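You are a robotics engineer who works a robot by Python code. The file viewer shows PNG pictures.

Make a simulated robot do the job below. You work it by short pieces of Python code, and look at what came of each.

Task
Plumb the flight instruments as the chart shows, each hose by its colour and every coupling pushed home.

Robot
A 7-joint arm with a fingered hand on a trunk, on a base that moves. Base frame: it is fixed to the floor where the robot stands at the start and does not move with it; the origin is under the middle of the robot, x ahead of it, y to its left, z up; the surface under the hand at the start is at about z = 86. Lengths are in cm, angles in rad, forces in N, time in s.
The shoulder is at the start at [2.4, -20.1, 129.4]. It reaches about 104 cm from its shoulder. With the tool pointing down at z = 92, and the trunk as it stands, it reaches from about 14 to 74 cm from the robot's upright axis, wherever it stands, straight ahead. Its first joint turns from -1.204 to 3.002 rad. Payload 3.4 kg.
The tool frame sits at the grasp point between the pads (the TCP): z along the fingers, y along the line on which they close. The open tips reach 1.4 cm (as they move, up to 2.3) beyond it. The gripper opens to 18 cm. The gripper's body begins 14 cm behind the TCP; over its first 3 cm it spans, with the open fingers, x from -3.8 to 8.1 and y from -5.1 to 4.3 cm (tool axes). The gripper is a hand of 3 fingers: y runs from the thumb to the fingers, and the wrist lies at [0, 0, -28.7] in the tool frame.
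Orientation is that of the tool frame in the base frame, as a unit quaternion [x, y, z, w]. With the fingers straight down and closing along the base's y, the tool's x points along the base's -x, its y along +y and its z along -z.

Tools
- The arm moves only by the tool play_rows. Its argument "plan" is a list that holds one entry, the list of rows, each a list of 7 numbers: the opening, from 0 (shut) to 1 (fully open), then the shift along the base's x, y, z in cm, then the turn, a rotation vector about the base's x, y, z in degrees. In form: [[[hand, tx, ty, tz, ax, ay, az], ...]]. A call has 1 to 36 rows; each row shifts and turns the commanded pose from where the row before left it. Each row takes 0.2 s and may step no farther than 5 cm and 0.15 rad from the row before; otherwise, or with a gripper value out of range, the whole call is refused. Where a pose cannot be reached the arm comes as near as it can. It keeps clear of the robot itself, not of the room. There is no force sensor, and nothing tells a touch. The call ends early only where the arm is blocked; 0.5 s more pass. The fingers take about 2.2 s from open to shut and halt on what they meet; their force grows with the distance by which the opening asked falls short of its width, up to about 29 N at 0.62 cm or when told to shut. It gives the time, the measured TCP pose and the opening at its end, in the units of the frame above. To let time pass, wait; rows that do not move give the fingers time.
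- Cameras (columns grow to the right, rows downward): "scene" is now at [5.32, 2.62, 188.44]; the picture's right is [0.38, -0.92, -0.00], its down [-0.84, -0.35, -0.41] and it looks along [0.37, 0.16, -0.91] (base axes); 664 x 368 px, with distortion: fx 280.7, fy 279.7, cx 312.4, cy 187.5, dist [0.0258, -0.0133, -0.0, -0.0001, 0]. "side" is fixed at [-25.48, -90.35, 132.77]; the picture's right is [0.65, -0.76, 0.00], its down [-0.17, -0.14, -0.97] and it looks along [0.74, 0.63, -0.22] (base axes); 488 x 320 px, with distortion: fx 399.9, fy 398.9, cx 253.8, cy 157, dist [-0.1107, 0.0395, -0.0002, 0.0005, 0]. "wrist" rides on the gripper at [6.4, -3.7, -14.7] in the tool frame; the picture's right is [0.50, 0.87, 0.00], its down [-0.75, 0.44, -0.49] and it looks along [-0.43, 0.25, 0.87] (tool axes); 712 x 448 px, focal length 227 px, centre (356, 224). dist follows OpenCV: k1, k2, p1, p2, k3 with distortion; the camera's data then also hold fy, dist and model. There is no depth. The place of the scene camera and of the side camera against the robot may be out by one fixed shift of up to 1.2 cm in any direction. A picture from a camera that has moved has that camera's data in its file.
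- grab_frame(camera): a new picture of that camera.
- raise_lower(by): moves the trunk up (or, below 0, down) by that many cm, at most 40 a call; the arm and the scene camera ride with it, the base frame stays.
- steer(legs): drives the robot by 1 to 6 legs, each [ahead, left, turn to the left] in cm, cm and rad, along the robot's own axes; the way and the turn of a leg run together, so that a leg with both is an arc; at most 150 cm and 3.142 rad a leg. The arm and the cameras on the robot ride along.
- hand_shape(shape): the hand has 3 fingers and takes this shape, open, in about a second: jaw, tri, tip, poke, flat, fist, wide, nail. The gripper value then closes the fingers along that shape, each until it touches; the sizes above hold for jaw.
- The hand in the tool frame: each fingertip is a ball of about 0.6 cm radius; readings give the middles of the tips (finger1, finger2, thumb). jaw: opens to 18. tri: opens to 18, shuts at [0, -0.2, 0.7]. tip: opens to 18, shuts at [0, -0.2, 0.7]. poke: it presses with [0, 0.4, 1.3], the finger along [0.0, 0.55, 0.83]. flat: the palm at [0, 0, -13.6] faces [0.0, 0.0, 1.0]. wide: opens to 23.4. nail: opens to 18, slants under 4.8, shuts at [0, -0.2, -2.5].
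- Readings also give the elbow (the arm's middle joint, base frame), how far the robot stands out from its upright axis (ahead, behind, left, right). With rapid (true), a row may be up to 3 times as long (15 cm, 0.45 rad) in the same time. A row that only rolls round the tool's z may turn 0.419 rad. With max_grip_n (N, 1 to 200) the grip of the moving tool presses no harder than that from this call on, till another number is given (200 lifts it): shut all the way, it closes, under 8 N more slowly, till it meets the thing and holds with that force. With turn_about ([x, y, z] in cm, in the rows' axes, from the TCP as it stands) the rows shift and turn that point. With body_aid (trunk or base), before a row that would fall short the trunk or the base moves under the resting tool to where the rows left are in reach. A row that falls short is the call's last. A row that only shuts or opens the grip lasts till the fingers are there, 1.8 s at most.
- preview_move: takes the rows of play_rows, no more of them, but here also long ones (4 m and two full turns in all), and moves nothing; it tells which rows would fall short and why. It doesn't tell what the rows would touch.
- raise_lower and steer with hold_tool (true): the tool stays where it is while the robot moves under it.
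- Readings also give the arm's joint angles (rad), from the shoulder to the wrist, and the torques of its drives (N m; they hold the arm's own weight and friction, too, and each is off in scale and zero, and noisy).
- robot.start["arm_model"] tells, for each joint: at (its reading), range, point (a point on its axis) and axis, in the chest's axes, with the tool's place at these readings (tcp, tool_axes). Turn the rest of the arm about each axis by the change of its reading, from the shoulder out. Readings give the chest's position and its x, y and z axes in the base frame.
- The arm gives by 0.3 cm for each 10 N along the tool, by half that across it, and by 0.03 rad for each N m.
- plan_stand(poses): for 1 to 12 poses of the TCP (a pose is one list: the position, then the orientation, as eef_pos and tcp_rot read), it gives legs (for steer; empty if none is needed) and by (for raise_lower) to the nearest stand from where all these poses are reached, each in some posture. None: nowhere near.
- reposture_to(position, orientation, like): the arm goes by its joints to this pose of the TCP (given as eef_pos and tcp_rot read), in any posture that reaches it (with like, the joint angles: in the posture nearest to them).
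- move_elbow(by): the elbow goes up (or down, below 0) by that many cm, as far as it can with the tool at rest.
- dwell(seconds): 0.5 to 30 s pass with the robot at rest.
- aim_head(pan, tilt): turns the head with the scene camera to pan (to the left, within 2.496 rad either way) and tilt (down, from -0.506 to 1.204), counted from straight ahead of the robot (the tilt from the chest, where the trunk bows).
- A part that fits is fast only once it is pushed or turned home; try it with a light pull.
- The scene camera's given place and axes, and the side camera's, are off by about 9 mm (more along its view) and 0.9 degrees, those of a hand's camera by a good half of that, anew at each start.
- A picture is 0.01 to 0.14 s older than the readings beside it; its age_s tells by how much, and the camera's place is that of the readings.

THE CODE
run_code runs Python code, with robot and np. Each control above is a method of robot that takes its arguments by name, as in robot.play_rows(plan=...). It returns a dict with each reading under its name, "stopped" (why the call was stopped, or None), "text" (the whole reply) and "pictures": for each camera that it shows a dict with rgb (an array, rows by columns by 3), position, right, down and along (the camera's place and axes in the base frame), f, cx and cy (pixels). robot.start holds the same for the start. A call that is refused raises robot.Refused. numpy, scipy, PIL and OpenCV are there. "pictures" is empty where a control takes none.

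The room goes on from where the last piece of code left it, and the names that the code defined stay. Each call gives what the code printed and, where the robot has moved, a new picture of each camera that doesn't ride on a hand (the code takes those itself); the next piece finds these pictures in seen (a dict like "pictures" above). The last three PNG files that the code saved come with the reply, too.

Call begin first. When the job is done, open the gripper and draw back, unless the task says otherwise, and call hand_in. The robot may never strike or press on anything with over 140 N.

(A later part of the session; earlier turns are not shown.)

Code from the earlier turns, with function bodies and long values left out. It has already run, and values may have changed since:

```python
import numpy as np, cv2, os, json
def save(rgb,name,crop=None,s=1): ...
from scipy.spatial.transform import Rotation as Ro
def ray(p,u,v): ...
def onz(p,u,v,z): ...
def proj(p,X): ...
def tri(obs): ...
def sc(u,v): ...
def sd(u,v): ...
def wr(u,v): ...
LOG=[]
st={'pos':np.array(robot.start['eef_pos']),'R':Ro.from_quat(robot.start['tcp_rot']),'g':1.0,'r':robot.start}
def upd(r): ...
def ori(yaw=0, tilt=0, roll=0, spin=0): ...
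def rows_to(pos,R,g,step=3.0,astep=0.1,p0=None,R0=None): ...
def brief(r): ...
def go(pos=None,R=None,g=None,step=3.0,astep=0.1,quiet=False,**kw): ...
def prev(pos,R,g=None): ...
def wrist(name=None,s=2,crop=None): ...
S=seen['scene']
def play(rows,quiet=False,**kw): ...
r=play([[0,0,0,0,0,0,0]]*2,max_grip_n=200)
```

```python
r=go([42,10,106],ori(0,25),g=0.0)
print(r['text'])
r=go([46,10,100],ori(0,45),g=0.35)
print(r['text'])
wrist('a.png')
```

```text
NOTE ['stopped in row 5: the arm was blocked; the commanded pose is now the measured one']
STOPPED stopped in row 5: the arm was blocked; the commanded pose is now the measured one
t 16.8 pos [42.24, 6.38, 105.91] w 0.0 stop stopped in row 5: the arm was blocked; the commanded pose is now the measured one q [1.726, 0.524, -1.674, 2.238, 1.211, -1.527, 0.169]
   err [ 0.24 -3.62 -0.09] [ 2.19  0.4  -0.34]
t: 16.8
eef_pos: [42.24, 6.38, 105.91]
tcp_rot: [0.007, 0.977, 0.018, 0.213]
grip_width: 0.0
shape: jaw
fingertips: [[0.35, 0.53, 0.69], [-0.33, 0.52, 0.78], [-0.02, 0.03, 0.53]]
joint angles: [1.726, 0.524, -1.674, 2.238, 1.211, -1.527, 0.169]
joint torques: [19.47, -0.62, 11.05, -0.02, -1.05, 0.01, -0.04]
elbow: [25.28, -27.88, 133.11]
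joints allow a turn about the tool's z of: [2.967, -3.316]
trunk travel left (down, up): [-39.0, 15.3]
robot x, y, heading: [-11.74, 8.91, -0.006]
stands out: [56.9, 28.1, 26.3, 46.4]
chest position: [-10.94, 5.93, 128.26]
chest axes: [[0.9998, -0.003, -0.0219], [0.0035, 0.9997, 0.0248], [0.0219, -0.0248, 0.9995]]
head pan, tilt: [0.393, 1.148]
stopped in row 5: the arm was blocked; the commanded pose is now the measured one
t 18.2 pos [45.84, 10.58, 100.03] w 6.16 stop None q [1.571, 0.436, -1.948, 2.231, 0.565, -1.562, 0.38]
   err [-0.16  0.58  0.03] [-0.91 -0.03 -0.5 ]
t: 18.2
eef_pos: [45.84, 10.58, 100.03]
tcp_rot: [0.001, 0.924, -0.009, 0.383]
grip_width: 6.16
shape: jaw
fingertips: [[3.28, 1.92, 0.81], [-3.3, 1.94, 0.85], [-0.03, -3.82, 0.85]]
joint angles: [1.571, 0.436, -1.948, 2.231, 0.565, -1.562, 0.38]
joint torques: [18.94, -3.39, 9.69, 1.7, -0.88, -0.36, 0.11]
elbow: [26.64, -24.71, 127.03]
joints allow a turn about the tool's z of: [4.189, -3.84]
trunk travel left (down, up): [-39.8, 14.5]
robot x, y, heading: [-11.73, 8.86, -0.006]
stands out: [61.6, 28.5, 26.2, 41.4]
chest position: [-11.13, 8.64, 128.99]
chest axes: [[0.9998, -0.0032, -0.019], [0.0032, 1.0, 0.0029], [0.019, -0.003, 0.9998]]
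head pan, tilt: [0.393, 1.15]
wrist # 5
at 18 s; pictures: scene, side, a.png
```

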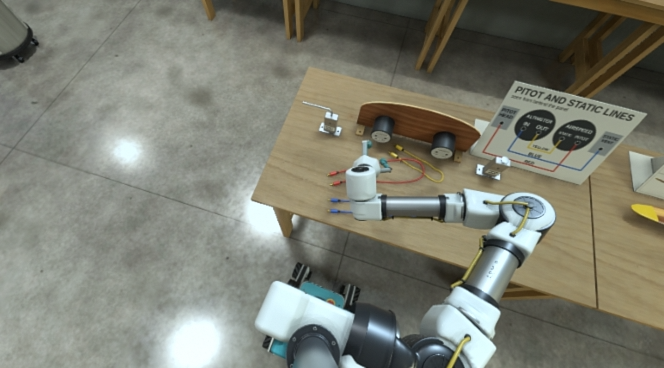

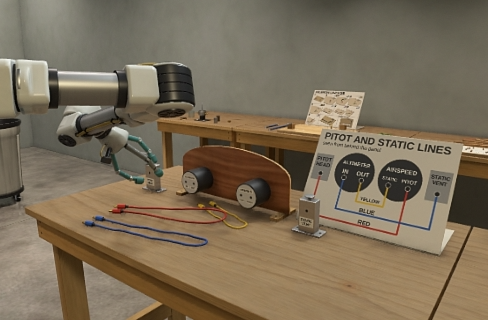

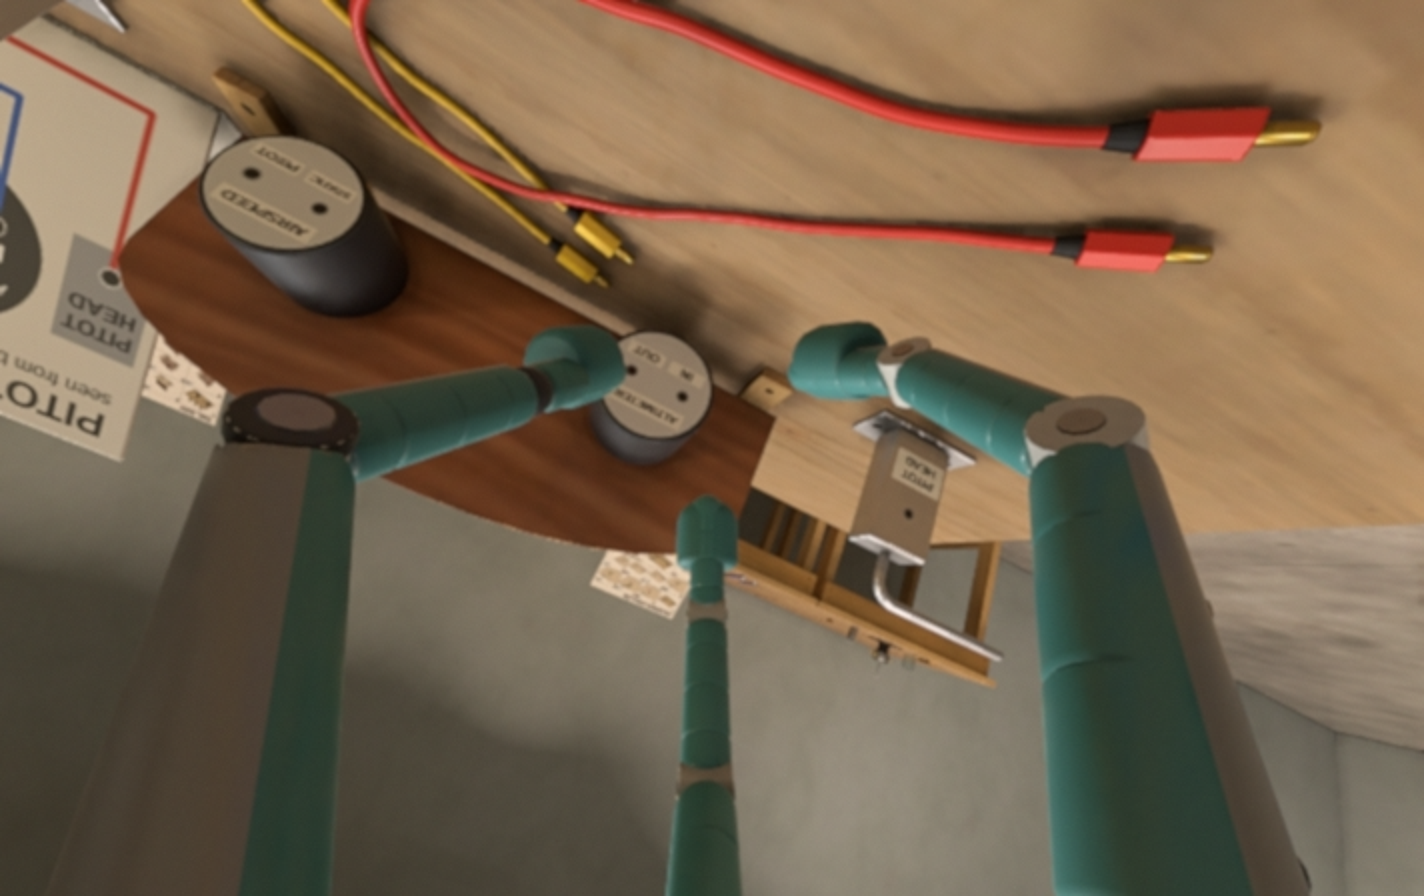

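```python
for i in range(8):
    r=upd(robot.dwell(seconds=0.5));print(r['t'],r['eef_pos'],r['chest position'],r['chest axes'][2],r['robot x, y, heading'],r['joint angles'])
```

```text
18.7 [45.76, 14.46, 99.96] [-10.99, 11.35, 128.81] [0.0194, 0.0107, 0.9998] [-11.96, 10.15, 0.002] [1.569, 0.382, -1.941, 2.203, 0.585, -1.581, 0.382]
19.2 [45.98, 9.67, 99.94] [-11.07, 6.19, 128.84] [0.0194, -0.0214, 0.9996] [-11.85, 9.27, -0.006] [1.569, 0.4, -1.944, 2.21, 0.581, -1.574, 0.38]
19.7 [45.84, 13.1, 100.05] [-11.0, 10.99, 128.82] [0.0191, 0.0122, 0.9997] [-11.97, 9.49, -0.006] [1.571, 0.419, -1.946, 2.224, 0.571, -1.567, 0.38]
20.2 [45.86, 12.31, 99.98] [-11.1, 8.45, 128.84] [0.0197, -0.0082, 0.9998] [-11.98, 9.45, -0.006] [1.569, 0.375, -1.941, 2.197, 0.59, -1.583, 0.382]
20.8 [45.88, 10.64, 100.08] [-11.05, 8.1, 128.74] [0.0192, -0.0079, 0.9998] [-11.68, 9.07, -0.001] [1.571, 0.419, -1.946, 2.222, 0.572, -1.567, 0.38]
21.3 [45.79, 13.68, 99.93] [-11.12, 10.93, 128.84] [0.0194, 0.0087, 0.9998] [-11.79, 9.4, 0.0] [1.569, 0.396, -1.943, 2.211, 0.579, -1.576, 0.382]
21.8 [45.95, 10.68, 99.93] [-11.03, 7.42, 128.92] [0.0194, -0.0143, 0.9997] [-11.87, 9.18, 0.002] [1.569, 0.396, -1.943, 2.208, 0.581, -1.576, 0.38]
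22.3 [45.89, 12.38, 99.99] [-10.92, 9.87, 128.78] [0.0191, 0.0041, 0.9998] [-11.92, 9.26, -0.004] [1.569, 0.414, -1.944, 2.22, 0.574, -1.569, 0.38]
at 22 s; pictures: scene, side
```

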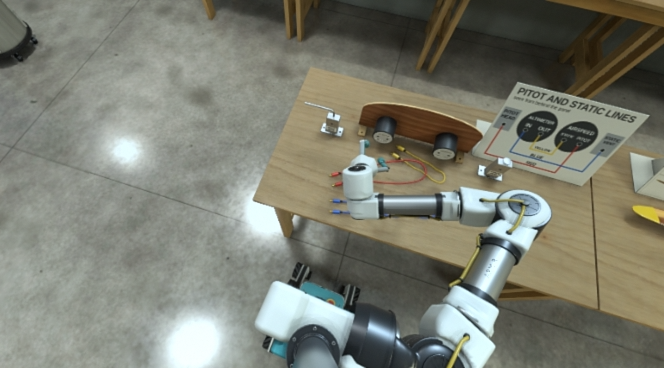

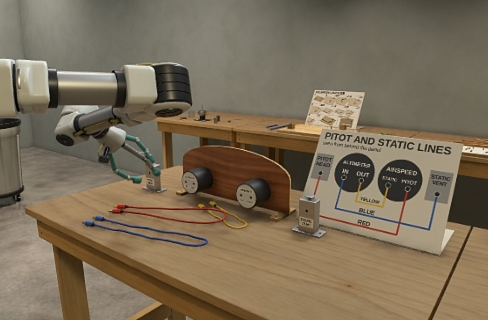

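```python
def watch(n=5):
    for i in range(n):
        r=upd(robot.dwell(seconds=0.5));print(r['t'],r['eef_pos'],r['chest position'],r['chest axes'][2],r['robot x, y, heading'])
robot.dwell(seconds=20)
watch(6)
```

```text
42.8 [45.92, 11.89, 99.96] [-11.07, 9.06, 128.9] [0.0193, -0.0028, 0.9998] [-11.92, 9.24, -0.004]
43.3 [45.92, 11.89, 99.96] [-11.07, 9.06, 128.9] [0.0193, -0.0028, 0.9998] [-11.92, 9.24, -0.004]
43.8 [45.92, 11.89, 99.96] [-11.07, 9.06, 128.9] [0.0193, -0.0028, 0.9998] [-11.92, 9.24, -0.004]
44.3 [45.92, 11.89, 99.96] [-11.07, 9.06, 128.9] [0.0193, -0.0028, 0.9998] [-11.92, 9.24, -0.004]
44.8 [45.92, 11.89, 99.96] [-11.07, 9.06, 128.9] [0.0193, -0.0028, 0.9998] [-11.92, 9.24, -0.004]
45.4 [45.92, 11.89, 99.96] [-11.07, 9.06, 128.9] [0.0193, -0.0028, 0.9998] [-11.92, 9.24, -0.004]
at 45 s; pictures: scene, side
```

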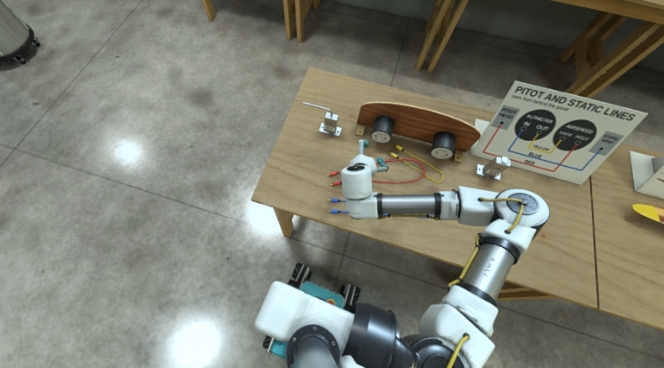

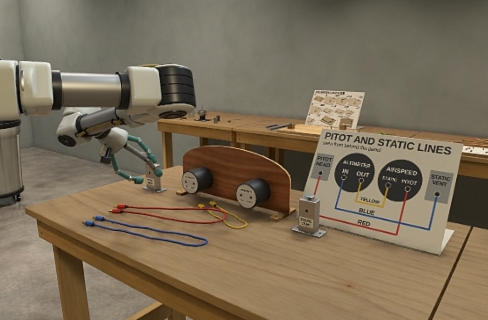

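```python
def settle(maxn=20):
    last=None
    for i in range(maxn):
        r=upd(robot.dwell(seconds=0.5 if i<3 else 1.3))
        cur=np.array(r['eef_pos']+r['chest position'])
        if last is not None and np.abs(cur-last).max()<0.005: return i
        last=cur
    print('not settled'); return maxn
def rows_to(pos,R,g,step=3.0,astep=0.1,p0=None,R0=None,smooth=True):
    p0=st['pos'] if p0 is None else p0; R0=st['R'] if R0 is None else R0
    d=np.asarray(pos,float)-p0; rv=(R*R0.inv()).as_rotvec()
    n=int(max(1,np.ceil(np.linalg.norm(d)/step),np.ceil(np.linalg.norm(rv)/astep)))
    if smooth and n>1:
        n=max(int(np.ceil(n*1.6)),4); s=(1-np.cos(np.linspace(0,np.pi,n+1)))/2; w=np.diff(s)
    else: w=np.ones(n)/n
    return [[float(g)]+[float(x) for x in d*k]+[float(x) for x in np.degrees(rv)*k] for k in w]
def go(pos=None,R=None,g=None,step=2.0,astep=0.09,quiet=False,fix=0,**kw):
    pos=st['pos'].copy() if pos is None else np.asarray(pos,float); R=st['R'] if R is None else R; g=st['g'] if g is None else g
    r=play(rows_to(pos,R,g,step,astep),quiet=True,**kw)
    bad=('out of reach' in r['text']) or r['stopped']
    n=settle()
    for i in range(fix):
        if bad: break
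        if np.linalg.norm(st['pos']-pos)<0.04 and (st['R']*R.inv()).magnitude()<0.004: break
        r=play(rows_to(pos,R,g,step,astep),quiet=True,**kw);n=settle()
    if not quiet: 
        print('t',st['r']['t'],'pos',st['pos'],'err',st['pos']-pos,np.degrees((st['R']*R.inv()).as_rotvec()),'w',st['r']['grip_width'],'q',np.array(st['r']['joint angles']),'settle',n)
    st['bad']=bad
    return r
def prev(pos,R,g=None):
    g=st['g'] if g is None else g
    r=robot.preview_move(plan=[rows_to(pos,R,g,8,0.25,smooth=False)[:36]]);print(r['text']);return r
go([52,10,96],ori(0,55),g=0.6)
wrist('a.png')
go([52,-14,96],ori(0,55),g=0.6)
wrist('b.png')
```

```text
t 48.7 pos [52.09 10.04 96.1 ] err [0.09 0.04 0.1 ] [ 0.15  0.13 -0.05] w 10.98 q [ 1.47  0.43 -2.07  2.04  0.24 -1.44  0.43] settle 2
wrist # 6
t 54.8 pos [ 51.72 -14.09  96.08] err [-0.28 -0.09  0.08] [-0.1  -0.03 -0.05] w 10.98 q [ 1.5   1.06 -2.14  2.17  0.02 -1.04  0.25] settle 2
wrist # 7
at 55 s; pictures: scene, side, a.png, b.png
```

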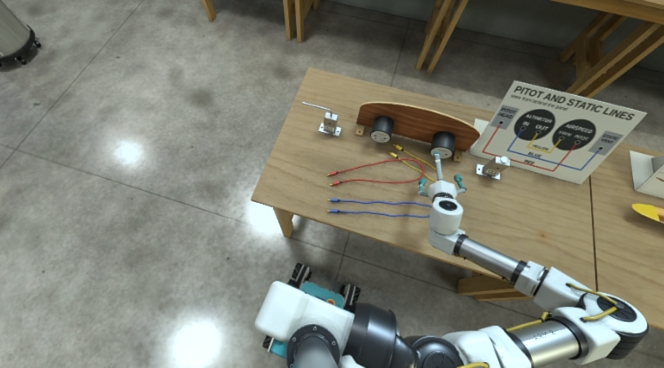

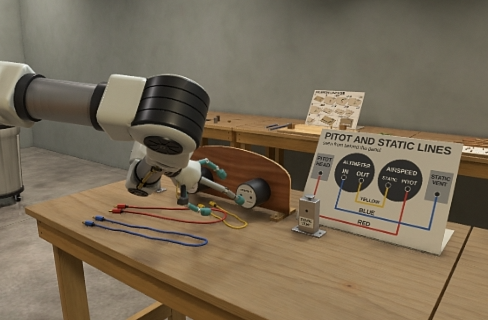

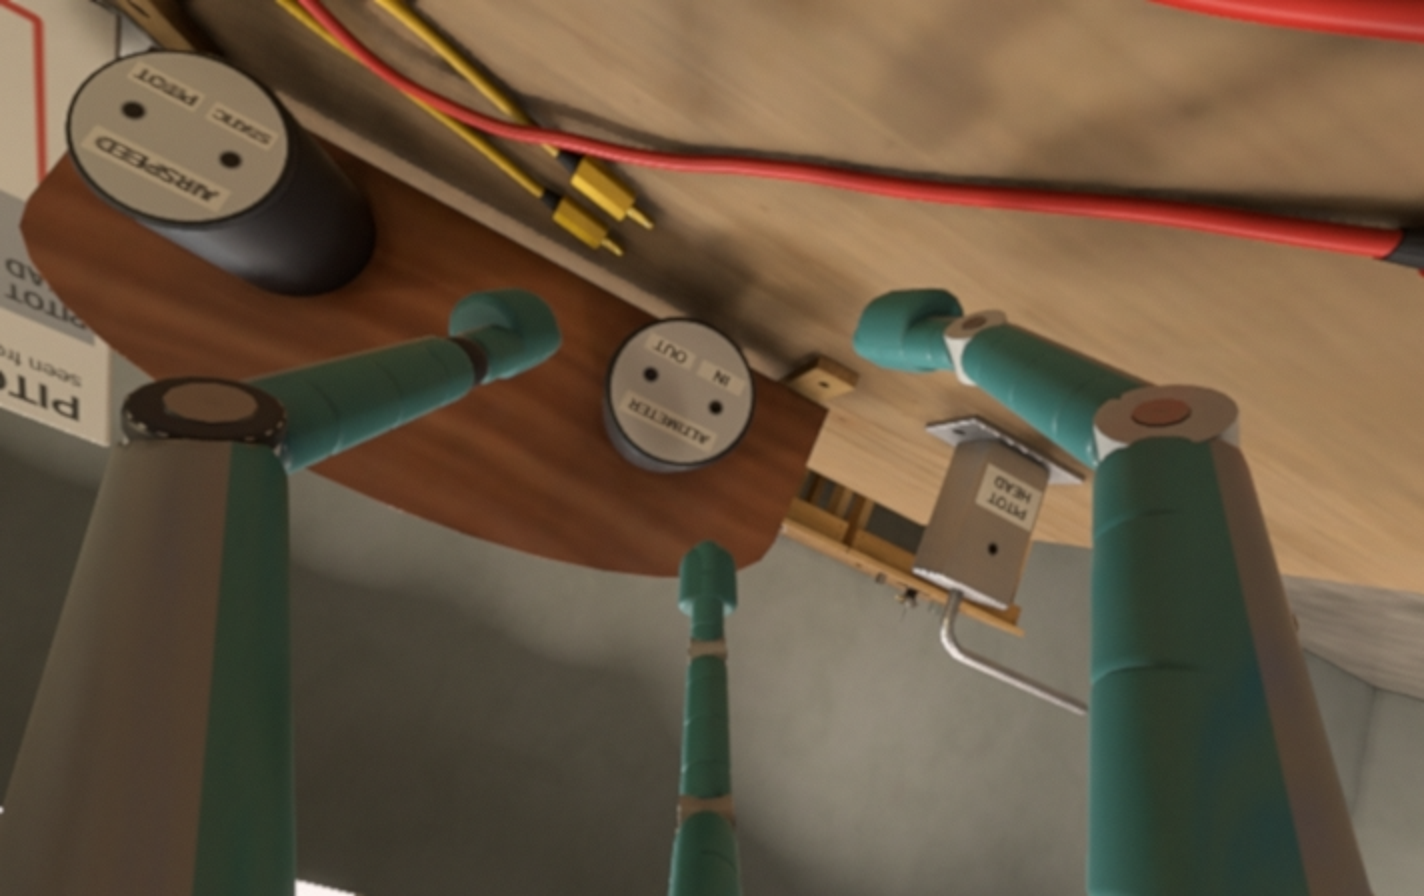

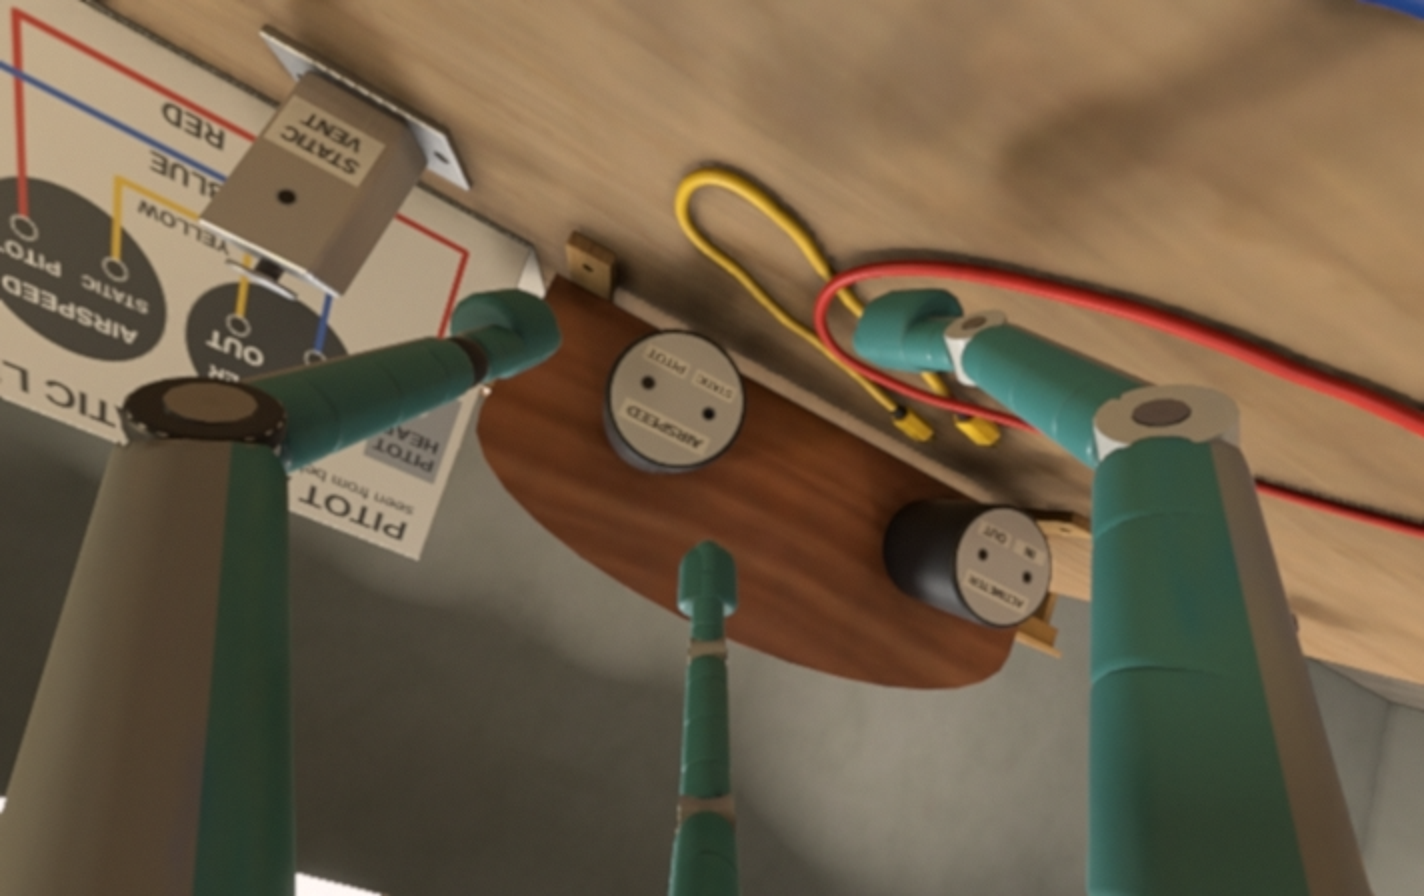

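```python
go([52,-28,99],ori(0,50),g=0.6);wrist()
go([52,-14,104],ori(0,45,0,60),g=0.6);wrist()
go([52,0,104],ori(0,45,0,120),g=0.6);wrist()
go([52,10,104],ori(0,45,0,30),g=0.6);wrist()
go([52,14,104],ori(0,45,0,-60),g=0.6);wrist()
go([50,28,98],ori(0,50,0,0),g=0.6);wrist()
def sheet(ids,name,cols=2,s=1):
    ims=[LOG[i]['rgb'] for i in ids]
    while len(ims)%cols: ims.append(np.zeros_like(ims[0]))
    save(np.vstack([np.hstack(ims[i:i+cols]) for i in range(0,len(ims),cols)]),name,None,s)
sheet([8,9,10,11,12,13],'a.png')
```

```text
t 61.9 pos [ 52.14 -27.86  98.98] err [ 0.14  0.14 -0.02] [-0.04 -0.05  0.36] w 10.99 q [ 1.68  1.35 -2.15  2.12  0.32 -0.73 -0.13] settle 4
wrist # 8
t 67.9 pos [ 52.01 -14.   103.85] err [ 0.01  0.   -0.15] [ 0.39 -0.36 -0.32] w 10.99 q [ 1.91  1.06 -2.21  2.27  0.59 -1.04 -1.03] settle 2
wrist # 9
t 73.9 pos [ 51.93   0.02 104.14] err [-0.07  0.02  0.14] [ 0.03  0.08 -0.11] w 10.99 q [ 1.9   0.68 -2.16  2.24  0.67 -1.21 -1.81] settle 2
wrist # 10
t 82.6 pos [ 52.1   10.   103.85] err [ 0.1   0.   -0.15] [-0.44  0.01  0.45] w 10.99 q [ 1.53  0.49 -1.74  2.12  0.64 -1.52 -0.39] settle 3
wrist # 11
t 92.8 pos [ 52.09  14.01 104.08] err [0.09 0.01 0.08] [ 0.3   0.08 -0.34] w 10.99 q [ 1.16  0.32 -1.36  2.01  0.42 -1.76  0.92] settle 4
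wrist # 12
t 98.8 pos [49.91 27.99 98.06] err [-0.09 -0.01  0.06] [-0.04 -0.05  0.36] w 10.99 q [ 1.36  0.02 -1.79  1.76  0.45 -1.63  0.26] settle 2
wrist # 13
at 99 s; pictures: scene, side, a.png
```

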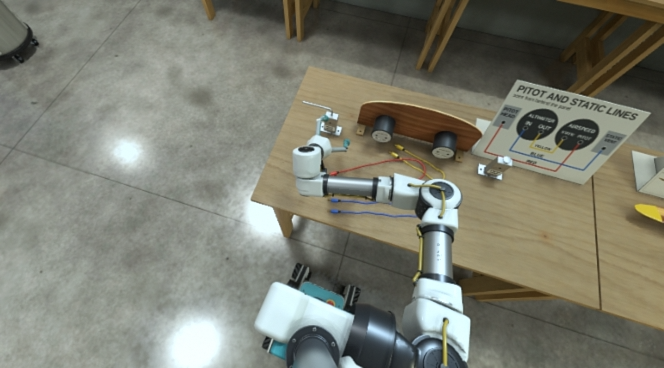

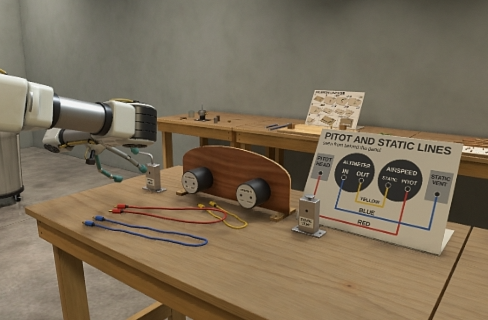

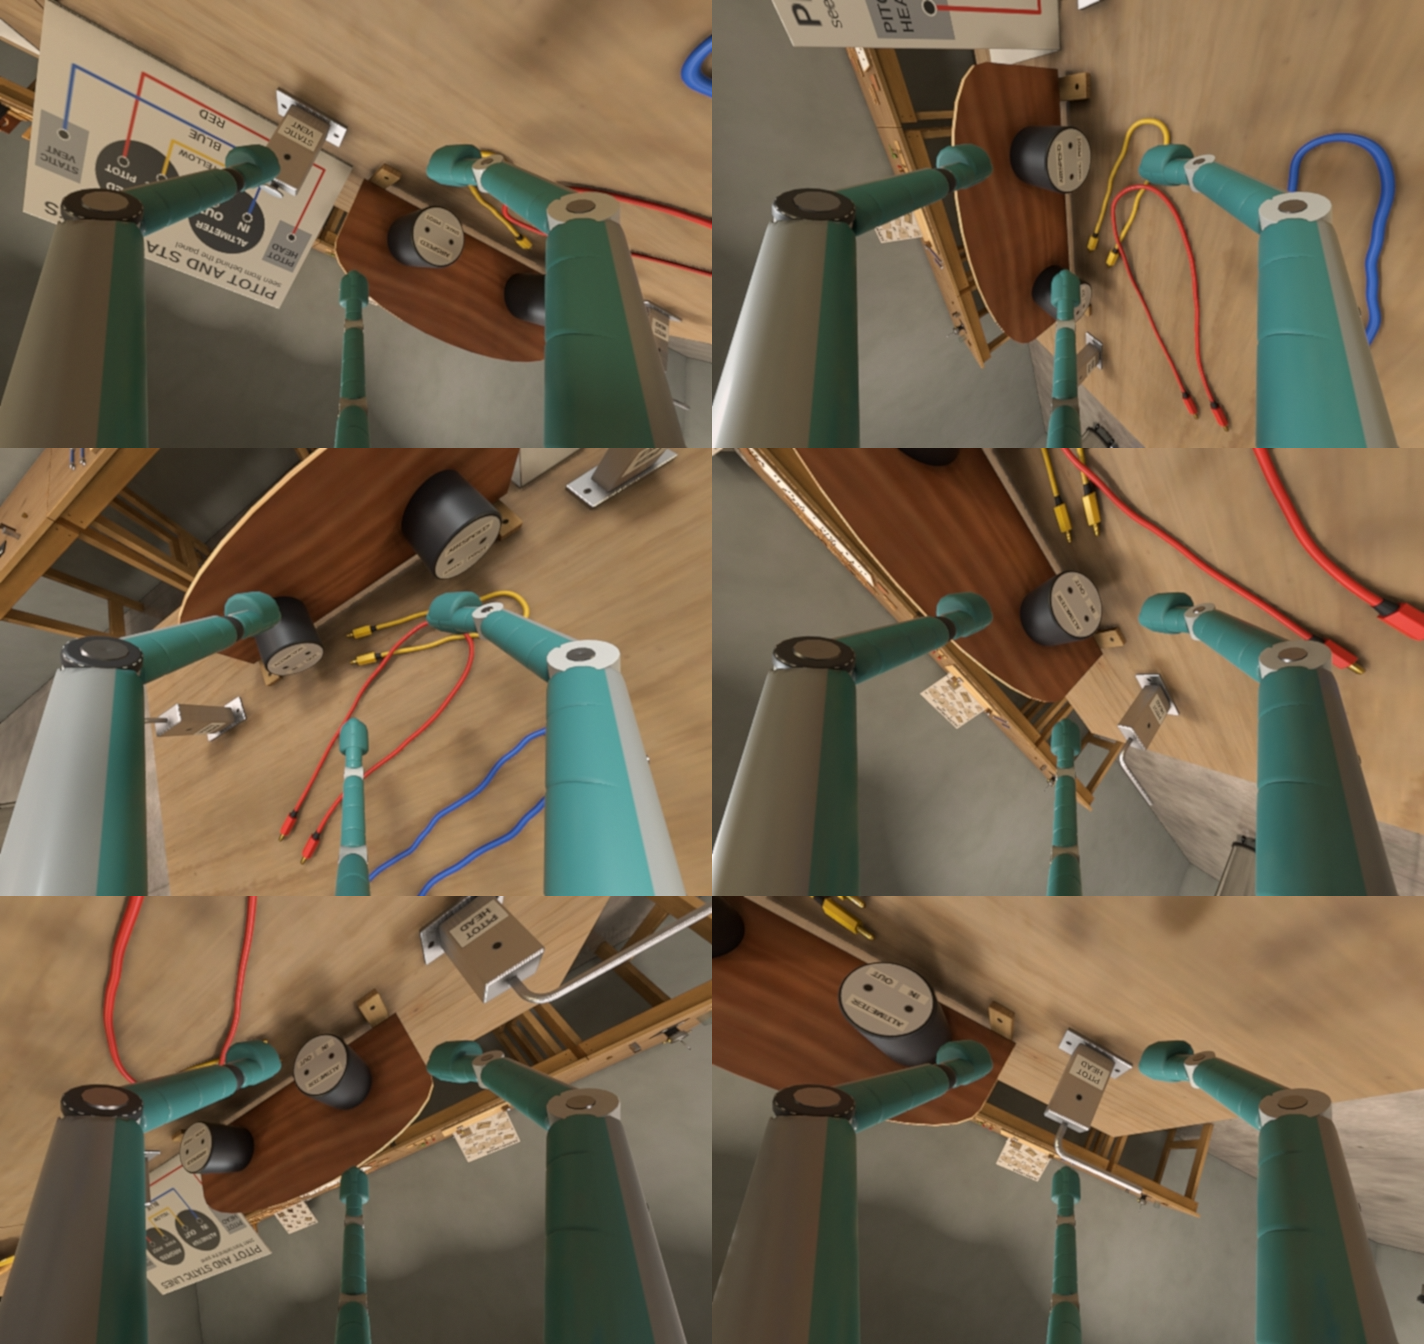

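```python
from scipy.optimize import least_squares
from scipy import ndimage as ndi
def dot(p,u,v,rad=4,search=3):
    g=p['rgb'].astype(float).sum(2)/3
    H,W=g.shape
    if not(8<u<W-8 and 8<v<H-8): return None
    gs=ndi.gaussian_filter(g,1.0)
    u0,v0=int(round(u)),int(round(v))
    sub=gs[v0-search:v0+search+1,u0-search:u0+search+1];j,i=np.unravel_index(sub.argmin(),sub.shape)
    uu,vv=u0-search+i,v0-search+j
    Y,X=np.mgrid[0:H,0:W]
    for it in range(3):
        d=np.hypot(X-uu,Y-vv); ring=(d>rad+0.5)&(d<rad+2.5); bg=np.median(g[ring]); m=d<=rad+0.5
        mn=gs[m].min(); w=np.clip((bg-g)-0.25*(bg-mn),0,None)*m
        if w.sum()<=0: return None
        uu,vv=(w*X).sum()/w.sum(),(w*Y).sum()/w.sum()
    return uu,vv,(bg-mn)/bg
init={6:dict(AP=(132,110),AS=(231,160),AO=(651,374),AI=(716,407),PH=(993,549),FL=(823,384)),
      7:dict(SV=(287,197),FR=(588,268),AP=(648,382),AS=(709,413),AO=(983,554),AI=(1027,577))}
init={i:{k:(v[0]/2-.25,v[1]/2-.25) for k,v in d.items()} for i,d in init.items()}
init[8]=dict(SV=(287,156),FR=(385,177),AP=(428,229),AS=(451,242))
init[9]=dict(FR=(1076-712,87),AP=(1068-712,144),AS=(1071-712,175))
init[10]=dict(AP=(482,541-448),AS=(451,561-448),FR=(507,521-448),AO=(306,652-448),AI=(285,662-448))
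init[11]=dict(AO=(1069-712,591-448),AI=(1086-712,619-448),FL=(1113-712,639-448),PH=(1137-712,725-448))
init[12]=dict(PH=(497,945-896),FL=(373,1007-896),AI=(331,1063-896),AO=(307,1078-896),AS=(208,1142-896),AP=(193,1151-896))
init[13]=dict(AO=(868-712,987-896),AI=(908-712,1008-896),FL=(1001-712,1019-896),PH=(1079-712,1097-896))
OBS=[]
for i,d in init.items():
    for k,(u,v) in d.items():
        q=dot(LOG[i],u,v,rad=5 if (i,k) in((6,'AP'),(6,'AS'),(7,'SV'),(12,'PH')) else (3 if k[0]=='F' else 4),search=2)
        OBS.append((i,k,q[0],q[1]))
names=sorted(set(o[1] for o in OBS))
def camR(p): return np.array([p['right'],p['down'],p['along']]).T
for i in [6,7,8,9,10]:
    p=LOG[i];print(p['R'].inv().apply(p['position']-p['tcp']),(p['R'].inv()*Ro.from_matrix(camR(p))).as_rotvec(degrees=True))
def fixcam(p,c):
    Rm=camR(p);U,_,Vt=np.linalg.svd(Rm);Rm=U@Vt
    q=dict(p);q['position']=p['position']+Rm@c[:3];R2=Rm@Ro.from_rotvec(c[3:6]).as_matrix()
    q['right'],q['down'],q['along']=R2.T
    if len(c)>6: q['f']=p['f']*(1+c[6])
    return q
X0=np.array([tri([(LOG[i],u,v) for i,k,u,v in OBS if k==n])[0] for n in names])
def res(x,nc):
    c=x[:nc];X=x[nc:].reshape(-1,3);cams={i:fixcam(LOG[i],c) for i in init}
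    return np.concatenate([proj(cams[i],X[names.index(k)])-[u,v] for i,k,u,v in OBS])
for nc in(6,7):
    s=least_squares(res,np.r_[np.zeros(nc),X0.ravel()],args=(nc,),loss='soft_l1',f_scale=0.5)
    print(nc,s.x[:3],np.degrees(s.x[3:6]),s.x[6:nc]*100,'rms',np.sqrt(np.mean(s.fun**2)))
    for n,X in zip(names,s.x[nc:].reshape(-1,3)):print(n,X)
for o,e in zip(OBS,s.fun.reshape(-1,2)):print(o[0],o[1],e)
```

```text
[  6.41  -3.75 -14.87] [-26.73 -15.44  58.55]
[  6.32  -3.79 -14.64] [-26.72 -15.41  58.51]
[  6.39  -3.81 -14.71] [-26.62 -15.51  58.77]
[  6.35  -3.79 -14.81] [-26.74 -15.38  58.68]
[  6.39  -3.66 -14.71] [-26.45 -15.42  58.55]
6 [ 0.5  -1.29  2.05] [-0.7  -0.21 -0.33] [] rms 2.4586604450068092
AI [61.15 11.85 92.36]
AO [61.42  8.04 92.35]
AP [ 63.09 -15.93  92.31]
AS [ 62.83 -12.14  92.32]
FL [64.79 18.69 86.71]
FR [ 67.57 -22.09  86.61]
PH [59.93 30.85 92.35]
SV [ 64.28 -34.97  92.34]
7 [ 0.86 -0.96  3.41] [-0.41 -0.95 -0.37] [-6.33] rms 1.8880369587074401
AI [60.95 11.89 92.56]
AO [61.2   8.08 92.55]
AP [ 62.88 -15.85  92.48]
AS [ 62.65 -12.07  92.49]
FL [64.39 18.64 86.92]
FR [ 67.42 -22.24  86.7 ]
PH [60.12 30.92 92.55]
SV [ 64.06 -34.98  92.53]
6 AP [ 0.07 -0.3 ]
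6 AS [-0.05 -0.08]
6 AO [-0.75  0.07]
6 AI [-0.6   0.32]
6 PH [-3.85 -0.37]
6 FL [-0.13  0.49]
7 SV [ 0.01 -0.05]
7 FR [ 1.52 -0.09]
7 AP [ 0.53 -0.09]
7 AS [ 0.13 -0.18]
7 AO [-0.08  0.17]
7 AI [-0.04  0.18]
8 SV [-0.01  0.05]
8 FR [ 0.09 -0.6 ]
8 AP [-0.13 -0.49]
8 AS [-0.52 -0.62]
9 FR [-0.19  0.7 ]
9 AP [-0.56  1.14]
9 AS [-0.53  0.75]
10 AP [-0.05 -0.33]
10 AS [-0.93  0.11]
10 FR [ 1.43 -0.97]
10 AO [0.21 0.58]
10 AI [0.87 0.11]
11 AO [-0.01 -0.09]
11 AI [0.08 0.11]
11 FL [ 0.57 -0.28]
11 PH [13.36 -0.69]
12 PH [ 1.89 -0.26]
12 FL [-0.11  0.57]
12 AI [-0.09 -0.03]
12 AO [0.36 0.03]
12 AS [-6.    0.83]
12 AP [-0.48  4.4 ]
13 AO [ 0.3  -0.13]
13 AI [ 0.46 -0.06]
13 FL [ 0.54 -0.15]
13 PH [-1.42  0.21]
at 99 s; pictures: none, as the robot has not moved
```

```python
OBS=[o for o in OBS if (o[0],o[1]) not in((11,'PH'),(12,'AS'),(12,'AP'))]
def BA(OBS,nc=6,sp=0.07,sr=0.002,verbose=True):
    ids=sorted(set(o[0] for o in OBS));names=sorted(set(o[1] for o in OBS))
    X0=np.array([tri([(LOG[i],u,v) for i,k,u,v in OBS if k==n])[0] for n in names])
    def res(x):
        c=x[:nc];X=x[nc:nc+3*len(names)].reshape(-1,3);E=x[nc+3*len(names):].reshape(-1,6)
        cams={i:fixcam(fixcam(LOG[i],c),E[j]) for j,i in enumerate(ids)}
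        return np.concatenate([(proj(cams[i],X[names.index(k)])-[u,v])/0.25 for i,k,u,v in OBS]+[(E/np.r_[[sp]*3,[sr]*3]).ravel(),c[:3]/0.6,c[3:6]/0.012])
    s=least_squares(res,np.r_[np.zeros(nc),X0.ravel(),np.zeros(6*len(ids))],loss='soft_l1',f_scale=2)
    C=np.linalg.inv(s.jac.T@s.jac);sd=np.sqrt(np.diag(C))
    P={n:X for n,X in zip(names,s.x[nc:nc+3*len(names)].reshape(-1,3))}
    if verbose:
        print(nc,s.x[:3],np.degrees(s.x[3:6]),s.x[6:nc]*100,'sd',sd[:3],np.degrees(sd[3:6]),'cost',s.cost,'rms px',0.25*np.sqrt(np.mean(s.fun[:2*len(OBS)]**2)))
        for j,n in enumerate(names):print(n,P[n],sd[nc+3*j:nc+3*j+3])
        for j,i in enumerate(ids):
            e=s.x[nc+3*len(names)+6*j:][:6];print(i,e[:3],np.degrees(e[3:]))
        for o,e in zip(OBS,s.fun[:2*len(OBS)].reshape(-1,2)*0.25):
            if np.abs(e).max()>0.6:print(o[0],o[1],e)
    return s.x[:nc],P
CAL,P=BA(OBS);BA(OBS,7);
```

```text
6 [ 0.16 -0.07  1.15] [ 0.53  0.3  -0.04] [] sd [0.08 0.26 0.37] [0.17 0.13 0.11] cost 5.077033269509641 rms px 0.047344750535599125
AI [60.34 11.81 93.21] [0.32 0.05 0.3 ]
AO [60.6   8.02 93.2 ] [0.32 0.05 0.3 ]
AP [ 62.2  -15.97  93.16] [0.33 0.06 0.3 ]
AS [ 61.94 -12.17  93.17] [0.33 0.06 0.3 ]
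FL [63.96 18.67 87.41] [0.34 0.06 0.31]
FR [ 66.68 -22.27  87.38] [0.34 0.07 0.3 ]
PH [59.06 30.89 93.24] [0.35 0.11 0.31]
SV [ 63.49 -35.04  93.1 ] [0.37 0.1  0.3 ]
6 [-0.02  0.04  0.02] [-0.04 -0.06  0.05]
7 [-0.    0.02  0.02] [-0.02 -0.02  0.04]
8 [-0.   -0.02 -0.  ] [ 0.04  0.   -0.03]
9 [ 0.   -0.02  0.01] [-0.01 -0.01 -0.04]
10 [-0.01  0.02 -0.01] [-0.02  0.01  0.01]
11 [ 0.02 -0.05 -0.02] [0.06 0.02 0.01]
12 [-0.  0. -0.] [-0.03  0.02 -0.03]
13 [ 0.03 -0.   -0.  ] [ 0.02  0.04 -0.02]
7 [ 0.14 -0.07  1.03] [ 0.54  0.35 -0.03] [0.5] sd [0.09 0.25 0.4 ] [0.17 0.15 0.11] cost 4.832015569916377 rms px 0.04791693009898802
AI [60.35 11.81 93.21] [0.32 0.05 0.3 ]
AO [60.6   8.02 93.2 ] [0.32 0.05 0.3 ]
AP [ 62.2  -15.97  93.16] [0.33 0.06 0.29]
AS [ 61.94 -12.17  93.17] [0.33 0.06 0.29]
FL [63.98 18.68 87.4 ] [0.33 0.07 0.31]
FR [ 66.67 -22.26  87.38] [0.34 0.07 0.3 ]
PH [59.05 30.89 93.25] [0.34 0.11 0.31]
SV [ 63.46 -35.03  93.11] [0.37 0.1  0.3 ]
6 [-0.02  0.04  0.02] [-0.04 -0.05  0.05]
7 [-0.    0.03  0.01] [-0.02 -0.02  0.04]
8 [ 0.   -0.02 -0.  ] [ 0.04  0.01 -0.02]
9 [-0.   -0.02  0.01] [-0.   -0.01 -0.04]
10 [-0.02  0.02 -0.02] [-0.02 -0.    0.01]
11 [ 0.02 -0.05 -0.02] [0.06 0.02 0.01]
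12 [-0.   -0.    0.01] [-0.02  0.01 -0.01]
13 [ 0.03 -0.   -0.  ] [ 0.02  0.05 -0.03]
at 99 s; pictures: none, as the robot has not moved
```

```python
go([44,22,104],ori(0,20,0,0),g=0.6)
go([46,16,100],ori(0,0,0,0),g=0.6);wrist()
go([50,8,102],ori(55,40,0,0),g=0.6);wrist()
go([52,-12,102],ori(-40,45,0,0),g=0.6);wrist()
go([48,-8,102],ori(0,0,0,0),g=0.6);wrist()
sheet([14,15,16,17],'a.png')
```

```text
t 105.4 pos [ 44.06  21.91 103.95] err [ 0.06 -0.09 -0.05] [-0.02  0.3   0.11] w 10.99 q [ 1.49  0.16 -1.45  1.87  1.16 -1.74  0.07] settle 4
t 108.7 pos [ 45.84  16.07 100.15] err [-0.16  0.07  0.15] [ 0.   -0.11 -0.11] w 10.99 q [ 1.45  0.21 -1.36  1.61  1.43 -1.75 -0.21] settle 2
wrist # 14
t 114.7 pos [ 50.14   8.04 101.79] err [ 0.14  0.04 -0.21] [-0.04 -0.24  0.07] w 10.99 q [ 1.25  0.81 -1.3   2.08  1.17 -1.03 -1.26] settle 1
wrist # 15
t 125.2 pos [ 51.88 -12.07 102.05] err [-0.12 -0.07  0.05] [-0.17  0.01  0.05] w 10.99 q [ 1.11  0.61 -1.29  2.04  0.44 -2.02  0.22] settle 4
wrist # 16
t 132.4 pos [ 48.04  -7.96 102.01] err [0.04 0.04 0.01] [ 0.11  0.23 -0.57] w 10.99 q [ 1.41  0.68 -1.25  1.77  1.47 -1.8  -0.51] settle 3
wrist # 17
at 132 s; pictures: scene, side, a.png
```

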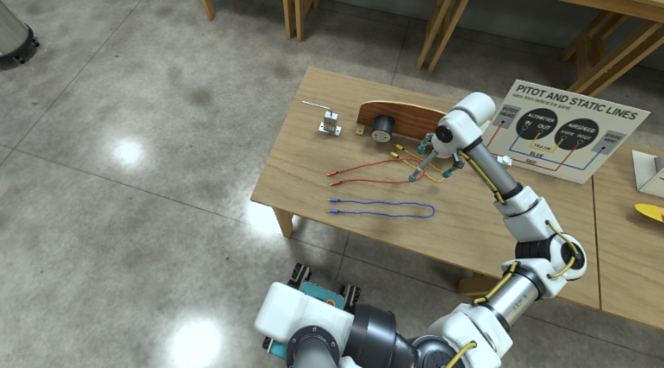

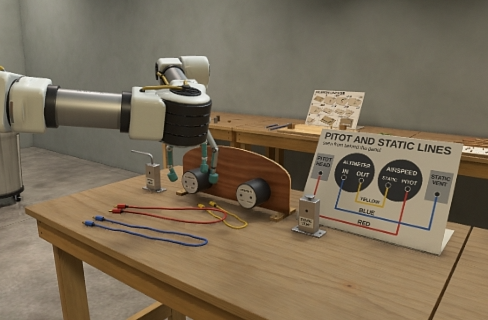

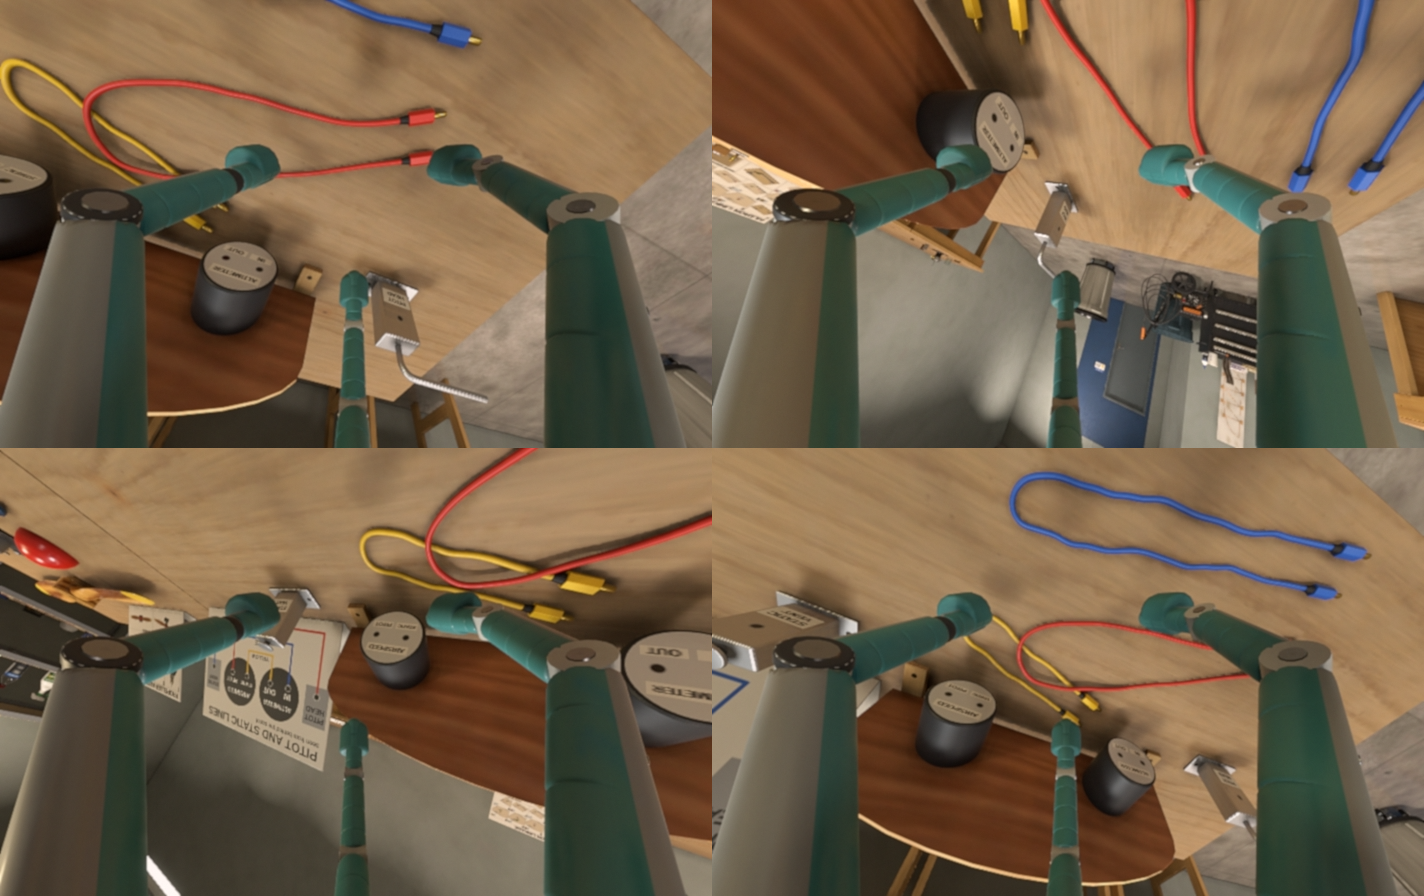

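```python
add={14:['AO','AI','FL','PH'],15:['AO','AI'],16:['AP','AS','FR','AO'],17:['AP','AS','FR','AO','AI','PH','SV']}
for i,ks in add.items():
    c=fixcam(LOG[i],CAL)
    for k in ks:
        u,v=proj(c,P[k]);q=dot(LOG[i],u,v,rad=8 if (i,k)==(16,'AO') else (3 if k[0]=='F' else 4),search=3)
        print(i,k,round(u,1),round(v,1),np.array(q))
        if q[2]>0.3 and np.hypot(q[0]-u,q[1]-v)<7: OBS.append((i,k,q[0],q[1]))
CAL,P=BA(OBS)
save(LOG[14]['rgb'],'a.png',(380,10,500,180),8)
save(LOG[16]['rgb'],'b.png',(500,100,640,190),8)
save(LOG[10]['rgb'],'c.png',(260,160,420,430),4)
```

```text
14 AO 226.3 256.4 [225.48 257.35   0.7 ]
14 AI 259.8 268.0 [259.03 269.01   0.68]
14 FL 309.7 276.7 [309.04 277.28   0.44]
14 PH 400.9 317.0 [399.7  317.85   0.48]
15 AO 282.3 118.0 [281.92 117.35   0.7 ]
15 AI 299.8 148.2 [299.49 147.54   0.58]
16 AP 375.4 185.9 [375.99 185.78   0.66]
16 AS 404.7 189.4 [405.32 189.29   0.71]
16 FR 356.8 166.6 [357.39 166.5    0.3 ]
16 AO 657.4 220.2 [657.4  219.94   0.79]
17 AP 237.4 243.8 [236.03 245.63   0.62]
17 AS 268.7 254.9 [267.47 256.79   0.61]
17 FR 203.1 226.0 [201.82 227.37   0.61]
17 AO 408.6 304.8 [407.8  306.59   0.46]
17 AI 430.9 312.7 [430.04 314.5    0.4 ]
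17 PH 528.0 347.3 [527.29 349.04   0.24]
17 SV 47.2 176.0 [ 44.06 177.61   0.53]
6 [ 0.14 -0.17  1.31] [ 0.56  0.34 -0.11] [] sd [0.05 0.07 0.07] [0.11 0.08 0.09] cost 8.356308455299754 rms px 0.049383980439106835
AI [60.48 11.8  93.07] [0.06 0.05 0.07]
AO [60.74  8.01 93.06] [0.06 0.04 0.07]
AP [ 62.36 -15.98  93.04] [0.07 0.05 0.07]
AS [ 62.1  -12.18  93.04] [0.07 0.05 0.07]
FL [64.09 18.65 87.26] [0.09 0.06 0.09]
FR [ 66.85 -22.28  87.25] [0.09 0.06 0.09]
PH [59.21 30.88 93.07] [0.1  0.09 0.09]
SV [ 63.68 -35.08  93.01] [0.11 0.09 0.09]
6 [-0.01  0.03  0.03] [-0.01 -0.06  0.07]
7 [0.01 0.03 0.01] [-0.01 -0.03  0.05]
8 [-0.02 -0.01 -0.02] [ 0.03 -0.01 -0.04]
9 [-0.01 -0.01  0.01] [-0.01 -0.02 -0.04]
10 [-0.01  0.02 -0.  ] [-0.03  0.01  0.01]
11 [ 0.02 -0.05 -0.02] [0.06 0.03 0.01]
12 [0.   0.01 0.02] [-0.03  0.   -0.01]
13 [ 0.04 -0.02 -0.  ] [ 0.04  0.05 -0.  ]
14 [ 0.01 -0.   -0.02] [-0.02  0.01 -0.03]
15 [-0.03 -0.   -0.02] [ 0.01 -0.04 -0.01]
16 [-0.    0.06 -0.04] [-0.06  0.01  0.02]
17 [ 0.   -0.04  0.07] [ 0.05  0.05 -0.03]
at 132 s; pictures: a.png, b.png, c.png
```

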